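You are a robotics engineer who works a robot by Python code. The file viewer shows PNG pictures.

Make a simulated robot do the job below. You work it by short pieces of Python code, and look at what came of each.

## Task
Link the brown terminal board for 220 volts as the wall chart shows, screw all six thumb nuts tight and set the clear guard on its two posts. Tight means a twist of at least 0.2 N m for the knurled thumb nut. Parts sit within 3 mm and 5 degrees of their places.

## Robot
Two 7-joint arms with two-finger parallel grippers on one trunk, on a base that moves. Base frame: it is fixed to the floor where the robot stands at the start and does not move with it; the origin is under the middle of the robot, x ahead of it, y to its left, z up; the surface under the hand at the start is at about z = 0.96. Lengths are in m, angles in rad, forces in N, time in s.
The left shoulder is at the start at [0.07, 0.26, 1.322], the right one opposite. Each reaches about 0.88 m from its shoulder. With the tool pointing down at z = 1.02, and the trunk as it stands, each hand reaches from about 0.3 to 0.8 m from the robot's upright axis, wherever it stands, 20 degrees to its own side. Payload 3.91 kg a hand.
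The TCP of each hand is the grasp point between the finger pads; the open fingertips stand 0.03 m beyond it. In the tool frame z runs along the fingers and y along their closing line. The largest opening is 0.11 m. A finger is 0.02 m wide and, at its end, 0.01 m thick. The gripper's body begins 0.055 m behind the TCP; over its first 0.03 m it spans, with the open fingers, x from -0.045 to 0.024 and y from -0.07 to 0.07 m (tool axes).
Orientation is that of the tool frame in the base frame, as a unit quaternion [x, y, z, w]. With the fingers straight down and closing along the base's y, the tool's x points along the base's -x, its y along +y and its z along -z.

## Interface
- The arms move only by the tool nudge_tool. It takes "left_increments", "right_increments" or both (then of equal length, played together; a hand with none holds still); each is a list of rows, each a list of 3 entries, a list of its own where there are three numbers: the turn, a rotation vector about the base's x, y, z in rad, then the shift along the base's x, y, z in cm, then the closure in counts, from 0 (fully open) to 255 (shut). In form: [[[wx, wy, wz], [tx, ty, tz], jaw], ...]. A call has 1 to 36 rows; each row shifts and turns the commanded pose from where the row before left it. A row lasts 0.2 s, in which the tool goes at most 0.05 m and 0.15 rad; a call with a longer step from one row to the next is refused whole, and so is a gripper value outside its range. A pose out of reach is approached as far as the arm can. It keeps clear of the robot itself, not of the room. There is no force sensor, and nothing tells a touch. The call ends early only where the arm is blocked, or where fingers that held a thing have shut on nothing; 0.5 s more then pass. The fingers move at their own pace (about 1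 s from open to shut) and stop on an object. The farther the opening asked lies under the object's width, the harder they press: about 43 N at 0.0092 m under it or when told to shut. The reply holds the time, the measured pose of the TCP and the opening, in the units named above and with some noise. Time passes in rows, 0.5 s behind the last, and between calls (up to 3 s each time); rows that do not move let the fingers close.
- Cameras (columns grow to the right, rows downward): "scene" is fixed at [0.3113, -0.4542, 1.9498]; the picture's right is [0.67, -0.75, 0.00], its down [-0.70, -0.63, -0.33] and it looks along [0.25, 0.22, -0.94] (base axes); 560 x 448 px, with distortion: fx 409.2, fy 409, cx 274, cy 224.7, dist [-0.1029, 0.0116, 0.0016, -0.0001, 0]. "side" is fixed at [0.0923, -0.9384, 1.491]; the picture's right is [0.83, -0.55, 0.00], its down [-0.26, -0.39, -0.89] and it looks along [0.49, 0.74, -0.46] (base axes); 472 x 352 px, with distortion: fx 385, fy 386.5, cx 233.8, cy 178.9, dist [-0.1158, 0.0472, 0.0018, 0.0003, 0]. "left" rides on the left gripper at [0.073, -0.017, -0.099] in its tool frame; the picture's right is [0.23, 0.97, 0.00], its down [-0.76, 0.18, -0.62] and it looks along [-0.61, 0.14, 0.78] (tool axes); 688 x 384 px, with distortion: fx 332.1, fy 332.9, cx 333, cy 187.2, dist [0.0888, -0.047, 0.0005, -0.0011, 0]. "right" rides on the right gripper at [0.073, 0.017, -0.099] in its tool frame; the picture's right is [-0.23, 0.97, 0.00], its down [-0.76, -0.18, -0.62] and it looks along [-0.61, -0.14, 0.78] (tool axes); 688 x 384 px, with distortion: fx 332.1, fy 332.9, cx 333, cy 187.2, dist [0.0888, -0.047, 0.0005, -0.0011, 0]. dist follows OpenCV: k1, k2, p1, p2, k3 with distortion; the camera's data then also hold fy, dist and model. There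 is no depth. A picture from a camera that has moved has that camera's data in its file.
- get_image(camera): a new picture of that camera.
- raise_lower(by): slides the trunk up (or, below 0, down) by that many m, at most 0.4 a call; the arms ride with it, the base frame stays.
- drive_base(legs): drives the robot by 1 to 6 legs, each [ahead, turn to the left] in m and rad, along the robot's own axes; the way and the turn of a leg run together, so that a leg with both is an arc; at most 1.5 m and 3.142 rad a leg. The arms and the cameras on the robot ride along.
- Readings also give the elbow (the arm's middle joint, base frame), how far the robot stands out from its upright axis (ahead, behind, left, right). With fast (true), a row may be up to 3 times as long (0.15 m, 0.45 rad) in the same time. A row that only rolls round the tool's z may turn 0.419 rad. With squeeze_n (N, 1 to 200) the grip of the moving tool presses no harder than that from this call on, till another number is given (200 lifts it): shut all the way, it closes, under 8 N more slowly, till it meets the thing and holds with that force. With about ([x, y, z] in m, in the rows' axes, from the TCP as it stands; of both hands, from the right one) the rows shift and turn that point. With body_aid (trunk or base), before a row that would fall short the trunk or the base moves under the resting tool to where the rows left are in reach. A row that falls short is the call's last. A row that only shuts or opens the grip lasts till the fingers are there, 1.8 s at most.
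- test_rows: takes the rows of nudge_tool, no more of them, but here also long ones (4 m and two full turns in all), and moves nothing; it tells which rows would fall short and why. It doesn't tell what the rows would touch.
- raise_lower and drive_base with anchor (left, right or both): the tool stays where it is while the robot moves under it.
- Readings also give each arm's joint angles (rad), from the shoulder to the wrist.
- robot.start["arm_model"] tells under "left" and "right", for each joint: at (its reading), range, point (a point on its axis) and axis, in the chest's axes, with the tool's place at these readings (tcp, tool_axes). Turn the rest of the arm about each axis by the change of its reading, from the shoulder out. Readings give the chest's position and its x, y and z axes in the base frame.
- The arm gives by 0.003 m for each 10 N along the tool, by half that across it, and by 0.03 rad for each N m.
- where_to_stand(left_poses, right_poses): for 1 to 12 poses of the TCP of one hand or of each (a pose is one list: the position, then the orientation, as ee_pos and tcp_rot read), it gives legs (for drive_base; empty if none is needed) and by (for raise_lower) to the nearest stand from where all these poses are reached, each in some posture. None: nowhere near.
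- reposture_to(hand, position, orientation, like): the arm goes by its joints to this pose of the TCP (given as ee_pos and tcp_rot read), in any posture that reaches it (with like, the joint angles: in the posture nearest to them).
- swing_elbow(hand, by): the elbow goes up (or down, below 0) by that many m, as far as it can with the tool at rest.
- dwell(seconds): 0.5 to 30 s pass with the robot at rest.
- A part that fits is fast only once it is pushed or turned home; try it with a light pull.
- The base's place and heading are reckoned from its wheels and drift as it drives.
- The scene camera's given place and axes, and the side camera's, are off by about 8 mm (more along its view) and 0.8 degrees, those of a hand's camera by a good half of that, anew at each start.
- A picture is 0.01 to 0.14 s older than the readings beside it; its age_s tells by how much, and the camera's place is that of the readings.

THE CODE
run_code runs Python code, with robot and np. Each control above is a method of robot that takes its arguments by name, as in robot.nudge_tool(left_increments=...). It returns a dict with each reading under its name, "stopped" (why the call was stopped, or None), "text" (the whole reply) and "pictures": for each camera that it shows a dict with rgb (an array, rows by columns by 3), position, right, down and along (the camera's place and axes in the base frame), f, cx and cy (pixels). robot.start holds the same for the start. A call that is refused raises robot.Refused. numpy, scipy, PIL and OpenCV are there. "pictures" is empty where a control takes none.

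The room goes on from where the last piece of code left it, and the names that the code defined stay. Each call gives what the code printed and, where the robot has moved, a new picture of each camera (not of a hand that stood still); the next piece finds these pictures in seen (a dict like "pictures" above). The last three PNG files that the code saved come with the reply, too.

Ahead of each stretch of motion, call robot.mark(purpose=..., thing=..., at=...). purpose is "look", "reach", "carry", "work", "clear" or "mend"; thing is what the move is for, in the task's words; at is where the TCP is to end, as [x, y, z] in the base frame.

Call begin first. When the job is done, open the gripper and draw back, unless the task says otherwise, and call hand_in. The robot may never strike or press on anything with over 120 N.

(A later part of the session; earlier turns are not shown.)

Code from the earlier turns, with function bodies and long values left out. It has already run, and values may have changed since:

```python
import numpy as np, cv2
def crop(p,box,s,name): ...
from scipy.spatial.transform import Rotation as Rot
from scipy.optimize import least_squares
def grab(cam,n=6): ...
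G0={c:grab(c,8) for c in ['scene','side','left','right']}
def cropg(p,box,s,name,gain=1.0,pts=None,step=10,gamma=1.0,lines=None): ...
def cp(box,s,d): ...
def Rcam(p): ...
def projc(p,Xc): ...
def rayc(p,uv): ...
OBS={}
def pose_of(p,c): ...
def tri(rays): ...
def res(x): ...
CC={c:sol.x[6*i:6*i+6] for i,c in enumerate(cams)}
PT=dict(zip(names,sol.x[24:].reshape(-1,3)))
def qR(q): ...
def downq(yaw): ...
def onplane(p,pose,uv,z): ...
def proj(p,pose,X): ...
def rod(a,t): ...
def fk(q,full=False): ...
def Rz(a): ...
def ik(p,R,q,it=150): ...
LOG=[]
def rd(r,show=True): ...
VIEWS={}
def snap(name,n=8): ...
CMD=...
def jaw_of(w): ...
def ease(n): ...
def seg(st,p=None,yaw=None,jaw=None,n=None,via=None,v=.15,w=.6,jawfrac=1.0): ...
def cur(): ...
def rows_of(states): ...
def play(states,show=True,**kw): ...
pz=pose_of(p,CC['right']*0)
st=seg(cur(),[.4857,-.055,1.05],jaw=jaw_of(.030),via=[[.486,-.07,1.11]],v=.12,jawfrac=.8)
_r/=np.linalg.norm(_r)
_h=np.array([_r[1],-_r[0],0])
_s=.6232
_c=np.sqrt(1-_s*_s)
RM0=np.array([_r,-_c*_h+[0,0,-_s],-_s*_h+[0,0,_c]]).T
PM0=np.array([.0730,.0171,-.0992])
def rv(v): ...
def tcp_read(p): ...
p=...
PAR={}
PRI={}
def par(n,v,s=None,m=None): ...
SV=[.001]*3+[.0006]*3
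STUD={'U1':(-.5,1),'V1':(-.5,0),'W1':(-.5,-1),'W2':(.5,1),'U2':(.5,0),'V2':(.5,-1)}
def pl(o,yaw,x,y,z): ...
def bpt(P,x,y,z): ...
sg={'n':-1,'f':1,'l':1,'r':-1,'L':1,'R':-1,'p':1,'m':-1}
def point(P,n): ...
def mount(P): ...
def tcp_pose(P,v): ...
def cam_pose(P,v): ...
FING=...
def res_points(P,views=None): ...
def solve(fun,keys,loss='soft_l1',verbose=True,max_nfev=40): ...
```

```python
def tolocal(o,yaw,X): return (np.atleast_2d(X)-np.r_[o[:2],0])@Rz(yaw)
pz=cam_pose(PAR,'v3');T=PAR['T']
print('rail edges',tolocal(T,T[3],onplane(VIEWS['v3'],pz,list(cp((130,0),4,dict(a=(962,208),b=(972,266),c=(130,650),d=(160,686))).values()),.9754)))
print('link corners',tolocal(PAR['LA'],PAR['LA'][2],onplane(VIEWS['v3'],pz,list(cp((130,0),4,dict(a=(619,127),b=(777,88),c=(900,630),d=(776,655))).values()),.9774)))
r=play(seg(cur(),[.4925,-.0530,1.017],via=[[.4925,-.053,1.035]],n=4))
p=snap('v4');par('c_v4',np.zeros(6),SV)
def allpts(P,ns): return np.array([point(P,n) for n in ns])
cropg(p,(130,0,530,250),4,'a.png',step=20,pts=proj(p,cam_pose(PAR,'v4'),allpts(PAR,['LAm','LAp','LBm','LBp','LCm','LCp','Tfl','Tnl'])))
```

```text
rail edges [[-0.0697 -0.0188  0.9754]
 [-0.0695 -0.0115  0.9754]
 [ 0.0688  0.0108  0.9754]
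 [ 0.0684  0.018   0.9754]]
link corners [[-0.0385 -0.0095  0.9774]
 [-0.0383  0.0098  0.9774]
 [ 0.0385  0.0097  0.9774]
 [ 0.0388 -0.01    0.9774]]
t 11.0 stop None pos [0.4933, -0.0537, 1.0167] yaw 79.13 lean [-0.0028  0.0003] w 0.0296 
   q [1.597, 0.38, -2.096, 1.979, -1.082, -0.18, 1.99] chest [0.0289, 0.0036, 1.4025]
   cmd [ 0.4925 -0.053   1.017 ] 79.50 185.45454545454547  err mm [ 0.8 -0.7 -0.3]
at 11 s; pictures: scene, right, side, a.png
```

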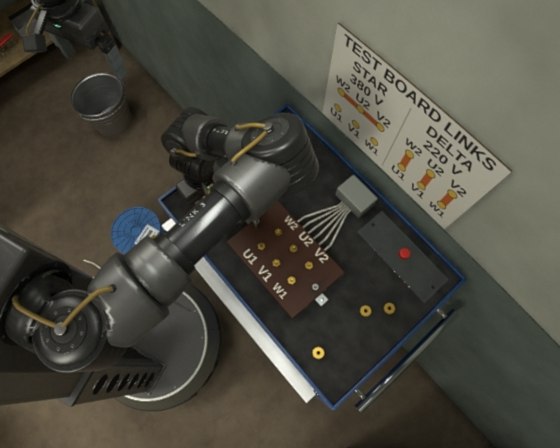

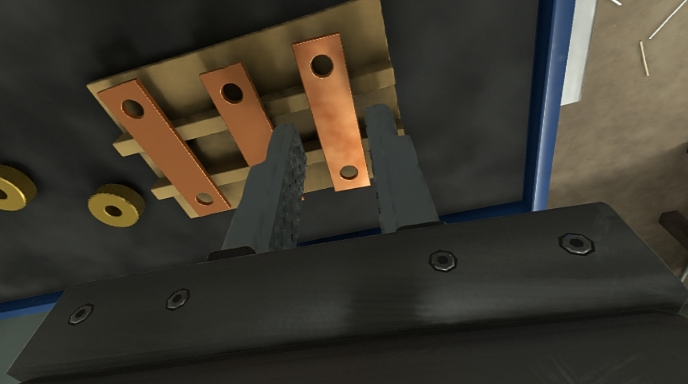

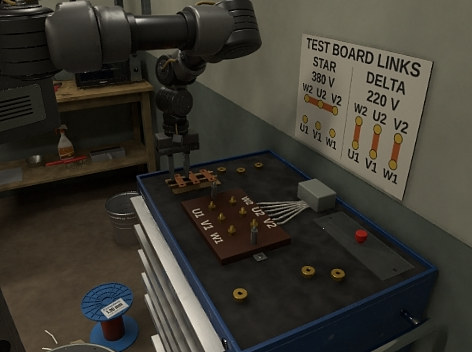

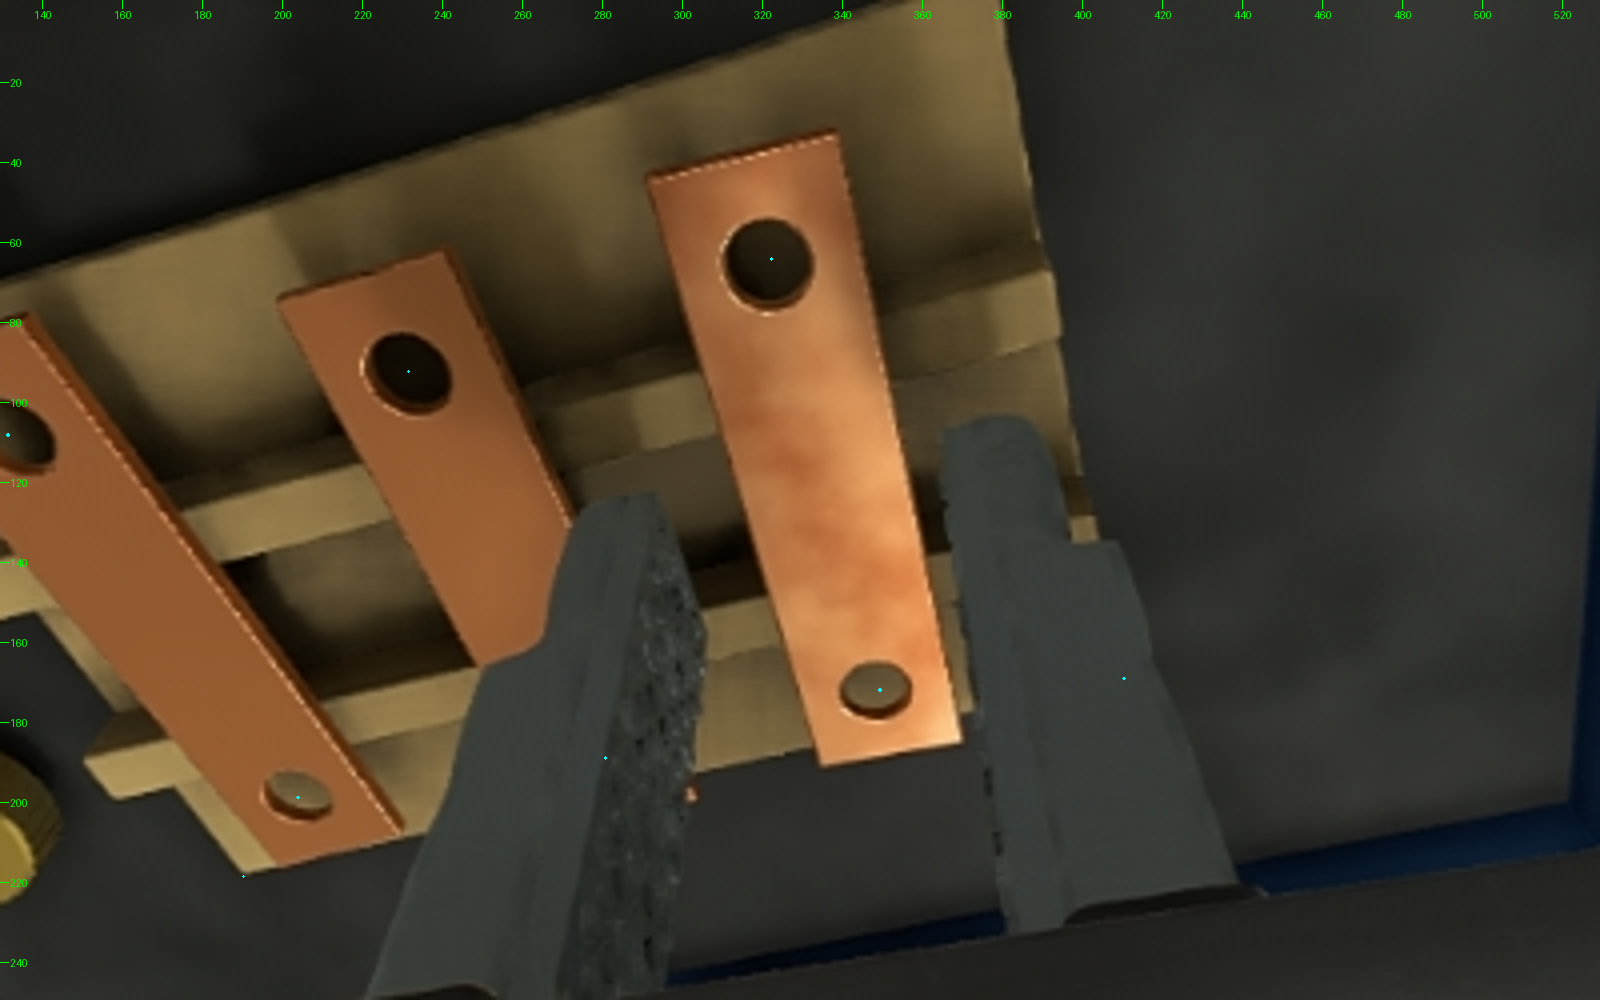

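```python
OBS['v4']=cp((130,0),4,dict(LAm=(768,265),LAp=(876,690),LBm=(408,374),LCp=(298,796),Tfl=(246,875)))
s,SD=solve(res_points,list(PAR),verbose=['mount','LA','zl','T','pitch','c_v4'])
o,R=tcp_pose(PAR,'v4');print(o,R[:,2]);T=PAR['T']
print(tolocal(T,T[3],o),tolocal(T,T[3],np.r_[PAR['LA'][:2],0]),tolocal(PAR['LA'],PAR['LA'][2],o))
```

```text
rms 0.7437764752794782 421
mount [-1.18 -4.73 -4.27  0.44  1.18  0.2 ] +- [1.24 1.69 1.81 0.28 0.25 0.44]
pitch [55.99] +- [0.15]
LA [ 492.6   -51.81 1385.  ] +- [0.45 0.51 3.03]
zl [976.43] +- [0.93]
T [ 532.36  -56.42  962.23 -131.04   69.83   45.  ] +- [0.51 0.56 1.01 2.64 0.2  0.15]
c_v4 [ 0.07 -0.32  0.04 -0.45 -0.3   0.55] +- [0.98 0.98 0.86 0.42 0.38 0.52]
[ 0.4932 -0.0533  1.0172] [ 0.0038  0.0002 -1.    ]
[[-0.0392 -0.002   1.0172]] [[-0.04   -0.0006  0.    ]] [[-0.0013 -0.0009  1.0172]]
at 11 s; pictures: none, as the robot has not moved
```

```python
tg=CMD['p']+[-.0006,.0015,0];tg[2]=1.0015
st=seg(cur(),tg,via=[[tg[0],tg[1],1.012]],n=3)
r=play(st)
p=snap('v5');par('c_v5',np.zeros(6),SV)
cropg(p,(130,0,530,250),3,'a.png',step=20,pts=proj(p,cam_pose(PAR,'v5'),allpts(PAR,['LAm','LAp','LBm','LCm','LCp','Tfl'])))
r=play([(CMD['p'],CMD['yaw'],255)],squeeze_n=25)
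p=snap('v6');par('c_v6',np.zeros(6),SV)
cropg(p,(130,0,530,250),4,'b.png',step=20,pts=proj(p,cam_pose(PAR,'v6'),allpts(PAR,['LAm','LAp','LBm','LCm','LCp','Tfl'])))
```

```text
t 11.9 stop None pos [0.4924, -0.0531, 1.0053] yaw 79.13 lean [-0.011   0.0039] w 0.0299 
   q [1.571, 0.372, -2.103, 1.955, -1.077, -0.201, 1.976] chest [0.0272, 0.0029, 1.4027]
   cmd [ 0.4919 -0.0515  1.0015] 79.50 185.45454545454547  err mm [ 0.5 -1.6  3.8]
t 12.9 stop None pos [0.4944, -0.0513, 1.0057] yaw 79.61 lean [-0.0079  0.0064] w 0.019 
   q [1.59, 0.361, -2.129, 1.953, -1.052, -0.187, 1.972] chest [0.0291, 0.0044, 1.4008]
   cmd [ 0.4919 -0.0515  1.0015] 79.50 255  err mm [2.5 0.2 4.2]
at 13 s; pictures: scene, right, side, a.png, b.png
```

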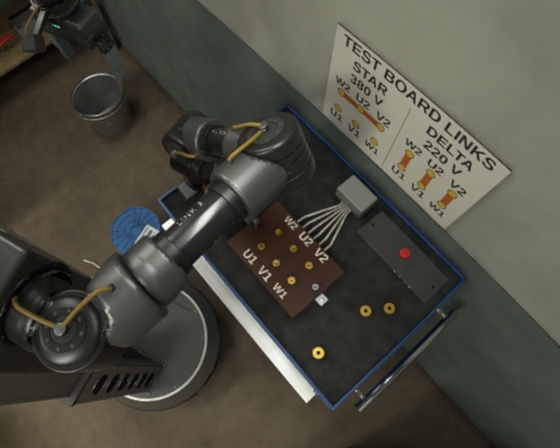

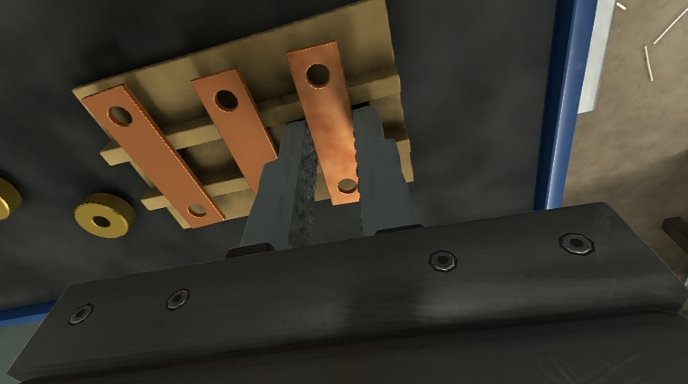

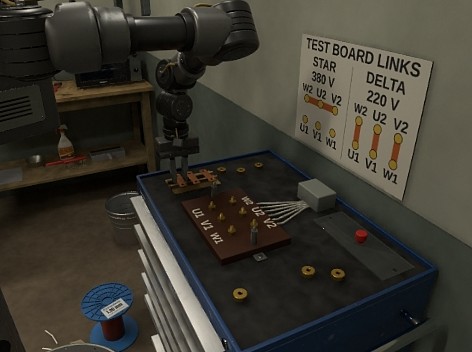

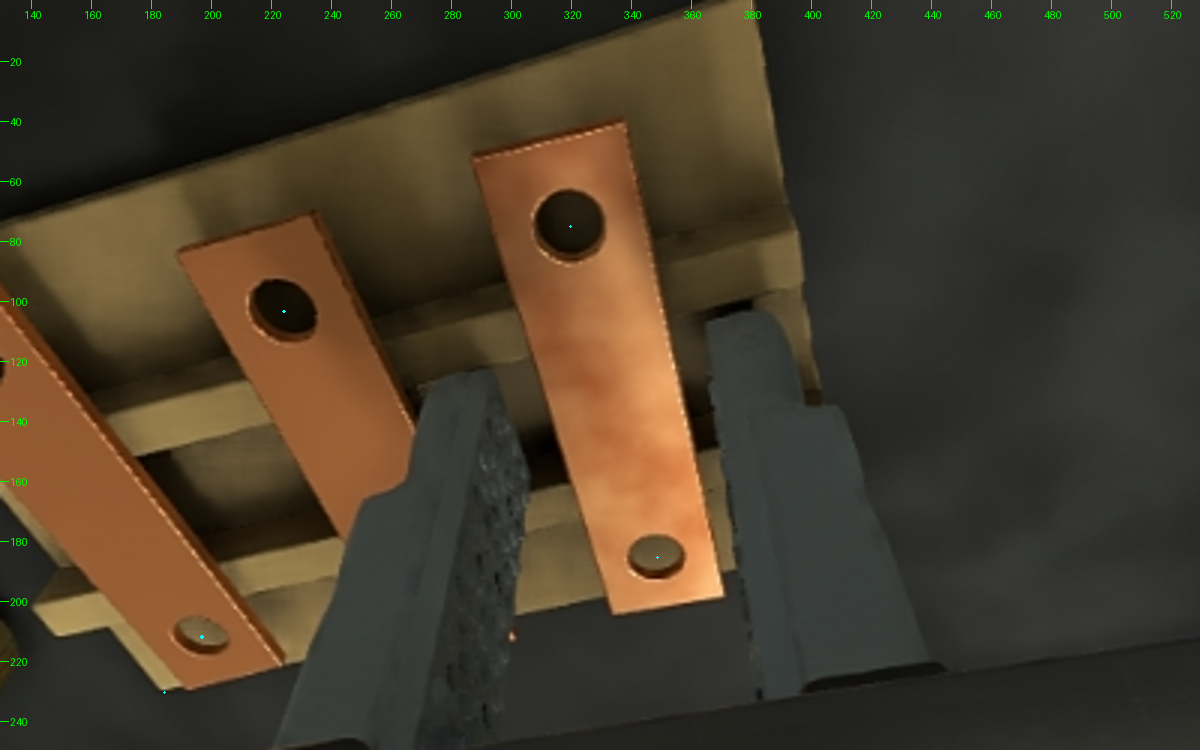

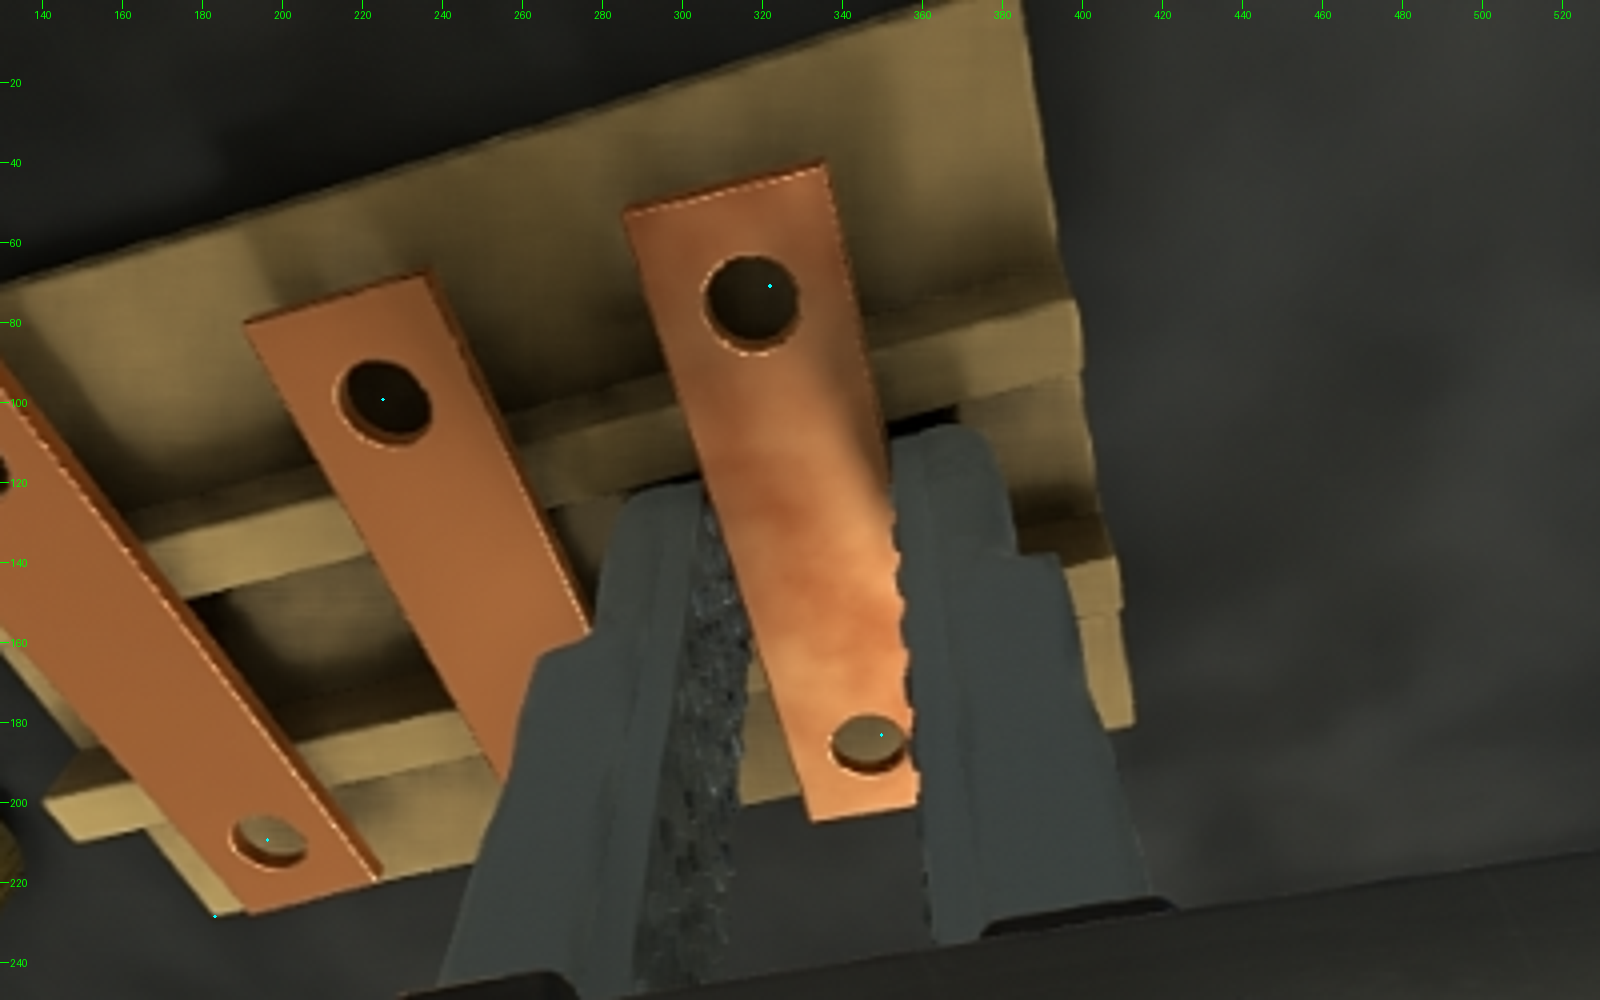

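```python
OBS['v5']=cp((130,0),3,dict(LAm=(569,226),LAp=(656,556),LBm=(282,311),LCp=(201,636),Tfl=(163,691)))
OBS['v6']=cp((130,0),4,dict(LBm=(385,404),LCp=(270,842),Tfl=(215,918),Tnl=(1135,724)))
s,SD=solve(res_points,list(PAR),verbose=['mount','LA','zl','T','pitch','c_v4','c_v5','c_v6'])
T=PAR['T']
for v,w in [('v4',.015),('v5',.015),('v6',.0095)]:
    o,R=tcp_pose(PAR,v);print(v,o)
    print(tolocal(T,T[3],o+np.array([[a*.01,b*w,.03] for b in(1,-1) for a in(1,-1)])@R.T))
pz=cam_pose(PAR,'v6')
for z in [.9745,.9755]:
    print('rail edges',tolocal(T,T[3],onplane(VIEWS['v6'],pz,list(cp((130,0),4,dict(a=(1076,303),b=(1085,371),e=(1117,556),f=(1123,607),c=(41,803),d=(75,843))).values()),z)))
cropg(VIEWS['v6'],(260,80,420,210),10,'a.png',gain=1.7)
cropg(VIEWS['v5'],(260,80,420,210),10,'b.png',gain=1.7)
sd=grab('side');cropg(sd,(150,140,230,205),16,'c.png',gain=2)
```

```text
rms 0.7267333460258267 451
mount [-1.21 -4.65 -3.91  0.42  1.18  0.21] +- [1.21 1.59 1.74 0.27 0.25 0.44]
pitch [56.04] +- [0.13]
LA [ 492.75  -51.6  1384.71] +- [0.35 0.42 2.72]
zl [976.05] +- [0.71]
T [ 532.61  -56.25  961.85 -131.72   69.88   45.03] +- [0.39 0.46 0.76 2.4  0.17 0.13]
c_v4 [ 0.   -0.3  -0.08 -0.34 -0.2   0.41] +- [0.98 0.97 0.84 0.31 0.3  0.37]
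c_v5 [ 0.26 -0.03  0.03 -0.12  0.22  0.09] +- [1.   0.94 0.81 0.31 0.3  0.37]
c_v6 [-0.05  0.32  0.25 -0.15 -0.45  0.14] +- [0.98 0.94 0.87 0.32 0.31 0.37]
v4 [ 0.4933 -0.0532  1.0171]
[[-0.0548 -0.0112  0.987 ]
 [-0.0537  0.0088  0.987 ]
 [-0.0249 -0.0129  0.9871]
 [-0.0237  0.0071  0.9872]]
v5 [ 0.4928 -0.0525  1.0057]
[[-0.0552 -0.0107  0.9755]
 [-0.0541  0.0093  0.9755]
 [-0.0252 -0.0124  0.9759]
 [-0.0241  0.0076  0.9759]]
v6 [ 0.4941 -0.052   1.0058]
[[-0.0485 -0.0106  0.9758]
 [-0.0475  0.0094  0.9757]
 [-0.0295 -0.0115  0.9759]
 [-0.0285  0.0085  0.9758]]
rail edges [[-0.0701 -0.0188  0.9745]
 [-0.0699 -0.0117  0.9745]
 [-0.0701  0.0106  0.9745]
 [-0.0699  0.0175  0.9745]
 [ 0.0683  0.0103  0.9745]
 [ 0.0684  0.0175  0.9745]]
rail edges [[-0.07   -0.0192  0.9755]
 [-0.0698 -0.0121  0.9755]
 [-0.0701  0.01    0.9755]
 [-0.0698  0.0168  0.9755]
 [ 0.0673  0.0097  0.9755]
 [ 0.0674  0.0168  0.9755]]
at 13 s; pictures: a.png, b.png, c.png
```

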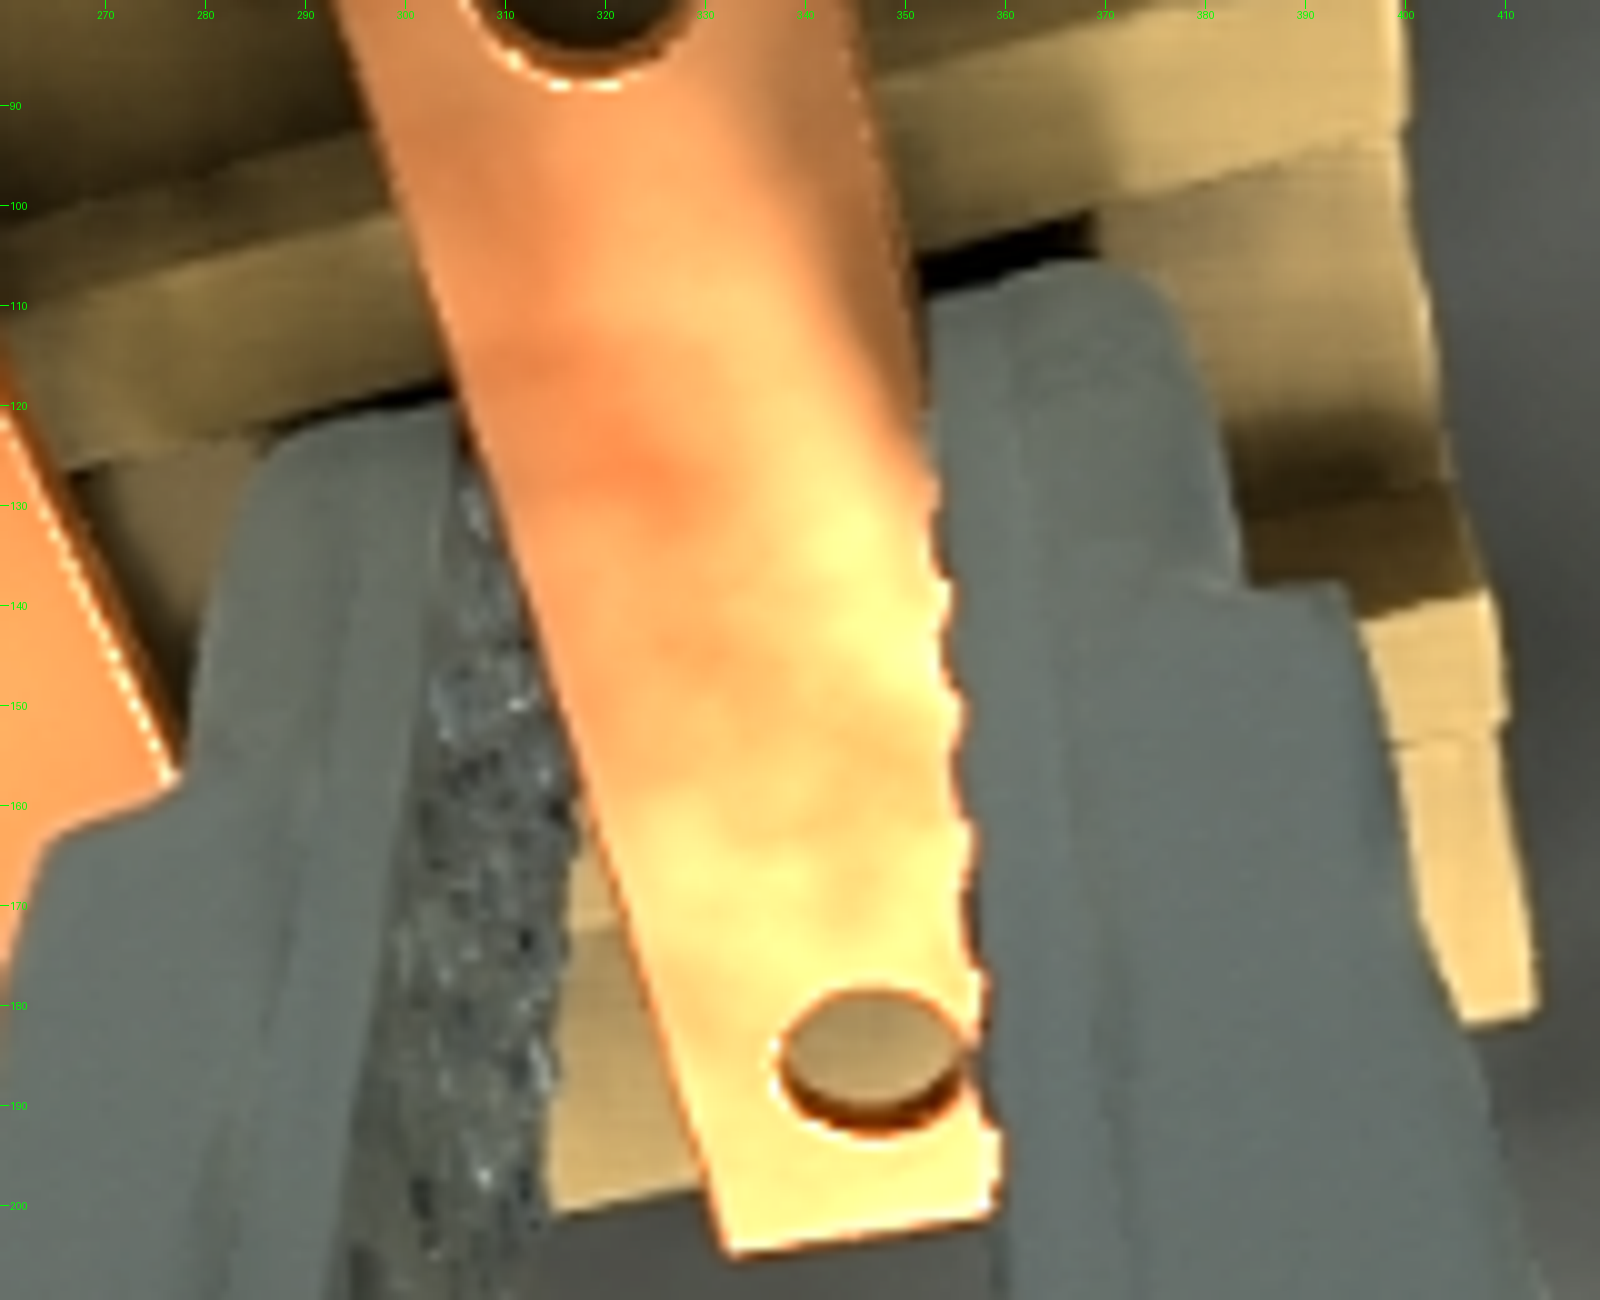

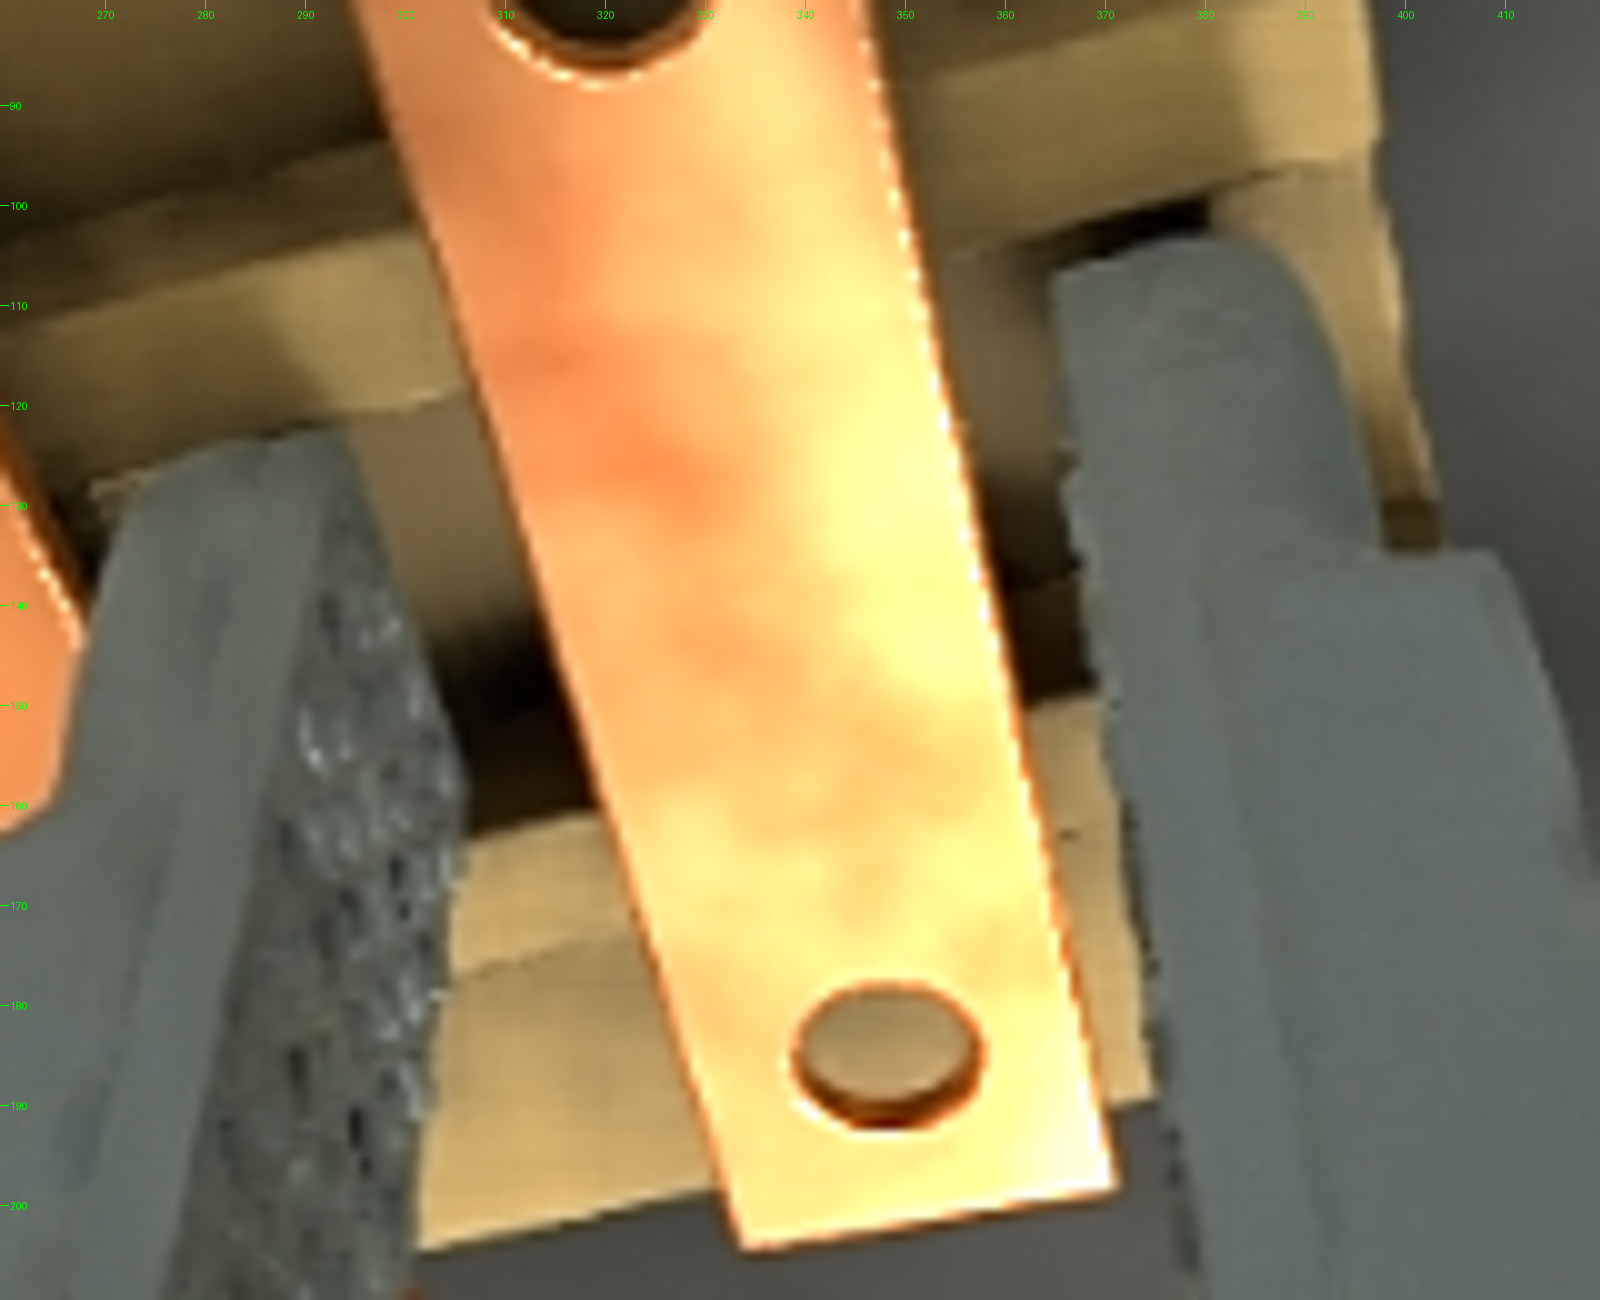

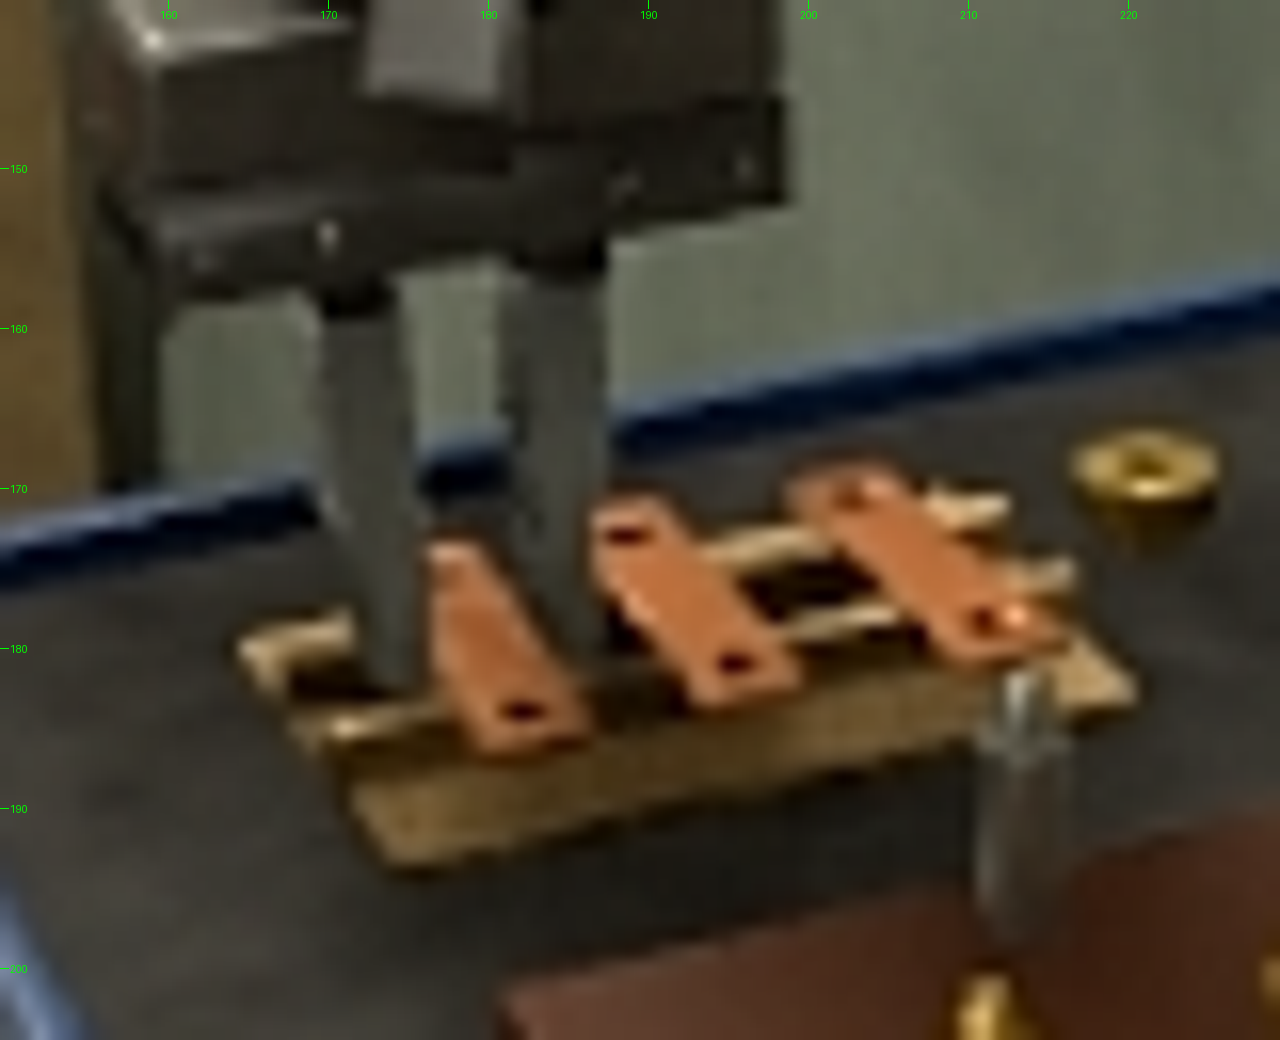

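```python
BY=PAR['board'][3]
c=bpt(PAR,0,-PAR['pitch'][0],0);print(c,PAR['hhex'],PAR['hstud'],PAR['post'])
robot.mark(purpose='carry',thing='first copper link, onto studs W1 and V2',at=[float(c[0]),float(c[1]),1.019])
r=play(seg(cur(),CMD['p']+[0,0,.025],n=4))
p=snap('v7');par('c_v7',np.zeros(6),SV)
cropg(p,(130,0,530,250),3,'a.png',step=20)
if r['right_width']>.018:
    st=seg(cur(),[c[0],c[1],1.062],yaw=np.pi+BY,via=[[.493,-.06,1.11],[c[0],c[1]+.03,1.115]],v=.13)
    print(np.array([s[0] for s in st]))
    tx=robot.test_rows(right_increments=rows_of(st))['text'];print(tx)
    if tx.startswith('every'):
        r=play(st)
        p=snap('v8');par('c_v8',np.zeros(6),SV)
        BN=['U1','V1','W1','W2','U2','V2','PL','PR','PLs','PRs','Bnl','Bnr','Bfl','Bfr','BrL','BrR']
        cropg(p,(0,0,688,300),2.3,'b.png',step=50,pts=proj(p,cam_pose(PAR,'v8'),allpts(PAR,BN)))
```

```text
[ 0.5033 -0.3514  0.9762] [0.0113] [0.0225] [0.1071 0.0447 0.0355]
t 14.2 stop None pos [0.4931, -0.0533, 1.0282] yaw 79.61 lean [0.0031 0.0026] w 0.019 
   q [1.634, 0.377, -2.103, 1.998, -1.08, -0.147, 2.002] chest [0.0292, 0.0037, 1.4017]
   cmd [ 0.4919 -0.0515  1.0265] 79.50 255  err mm [ 1.2 -1.8  1.7]
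[[ 0.4921 -0.0535  1.0357]
 [ 0.4924 -0.0599  1.0476]
 [ 0.493  -0.0721  1.0599]
 [ 0.4938 -0.0897  1.071 ]
 [ 0.4947 -0.1117  1.0801]
 [ 0.4958 -0.1369  1.0872]
 [ 0.4969 -0.1641  1.0923]
 [ 0.498  -0.1925  1.0954]
 [ 0.4991 -0.2211  1.0966]
 [ 0.5001 -0.2488  1.0959]
 [ 0.501  -0.2748  1.0935]
 [ 0.5018 -0.2983  1.0895]
 [ 0.5025 -0.3184  1.0839]
 [ 0.503  -0.3344  1.077 ]
 [ 0.5032 -0.3455  1.0693]
 [ 0.5033 -0.3514  1.062 ]]
every row is in reach
t 18.5 stop None pos [0.5046, -0.3514, 1.0636] yaw 172.20 lean [0. 0.] w 0.019 
   q [1.791, 1.251, -2.164, 2.096, -1.201, -0.129, -0.382] chest [0.0291, 0.0029, 1.4015]
   cmd [ 0.5033 -0.3514  1.062 ] 172.43 255  err mm [ 1.3 -0.   1.6]
at 19 s; pictures: scene, right, side, a.png, b.png
```

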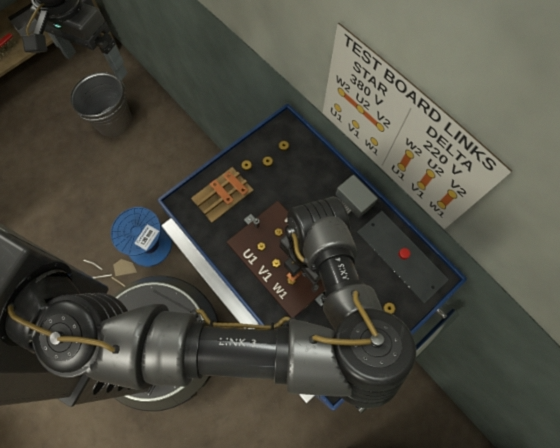

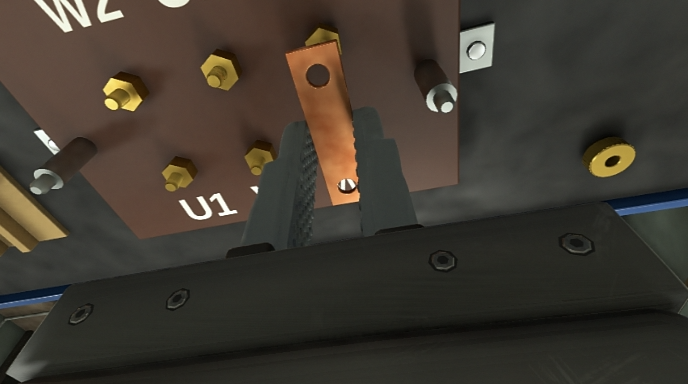

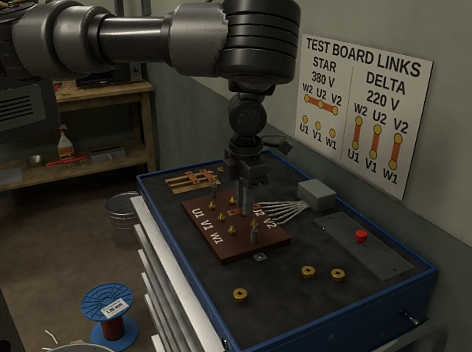

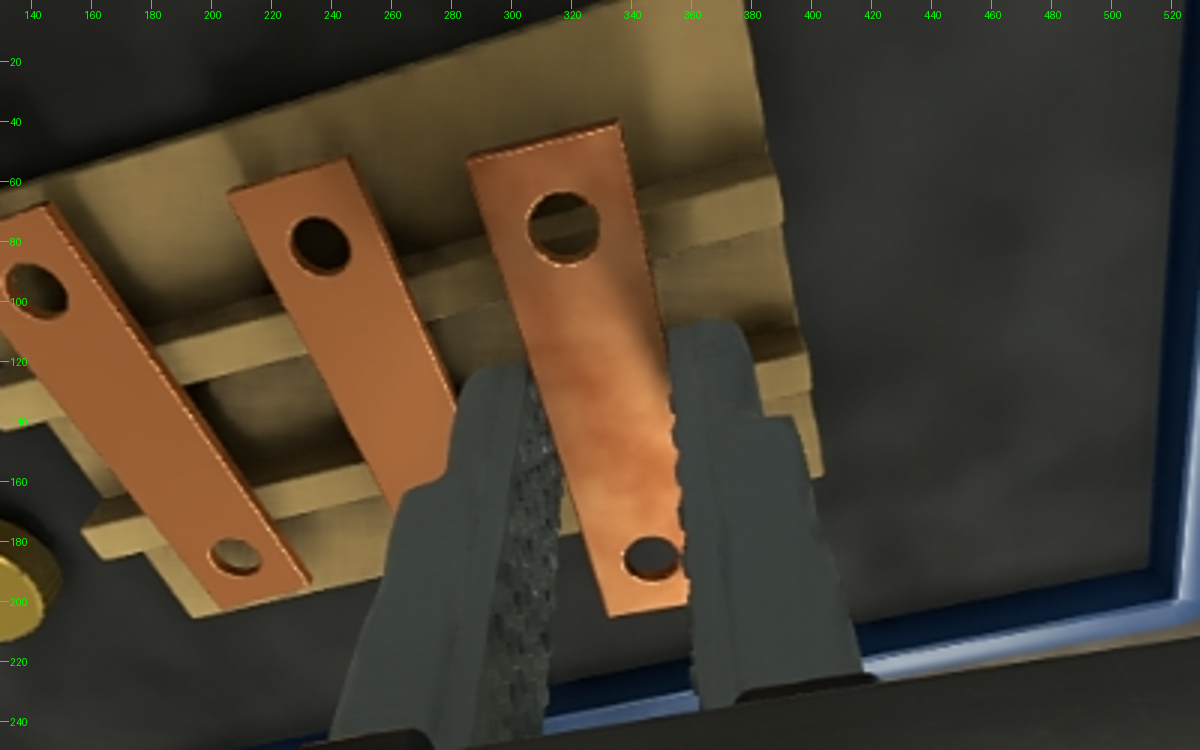

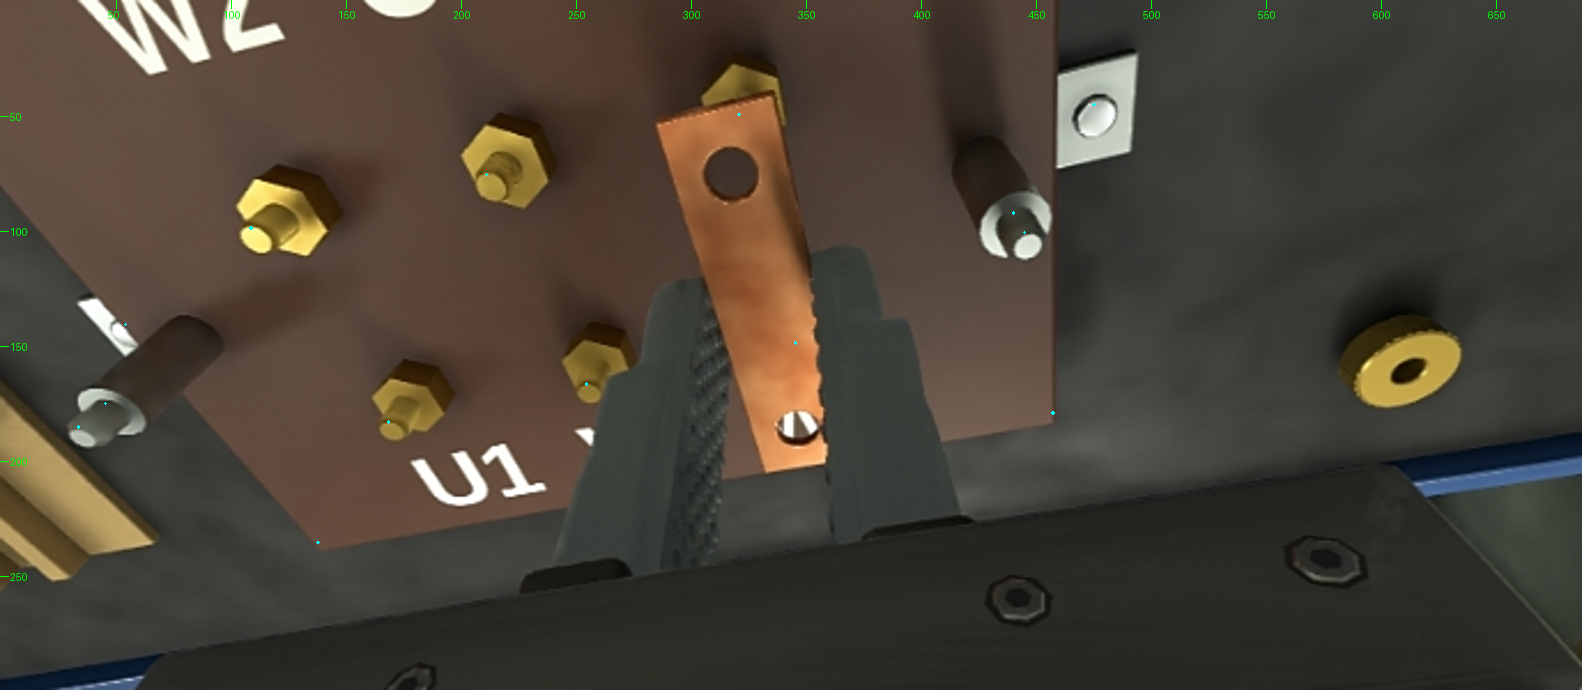

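```python
cropg(VIEWS['v8'],(20,30,290,250),6,'a.png',step=20)
cropg(VIEWS['v8'],(270,10,510,220),6,'b.png',step=20)
cropg(VIEWS['v8'],(570,120,650,190),12,'c.png',step=20)
```

```text
at 19 s; pictures: a.png, b.png, c.png
```

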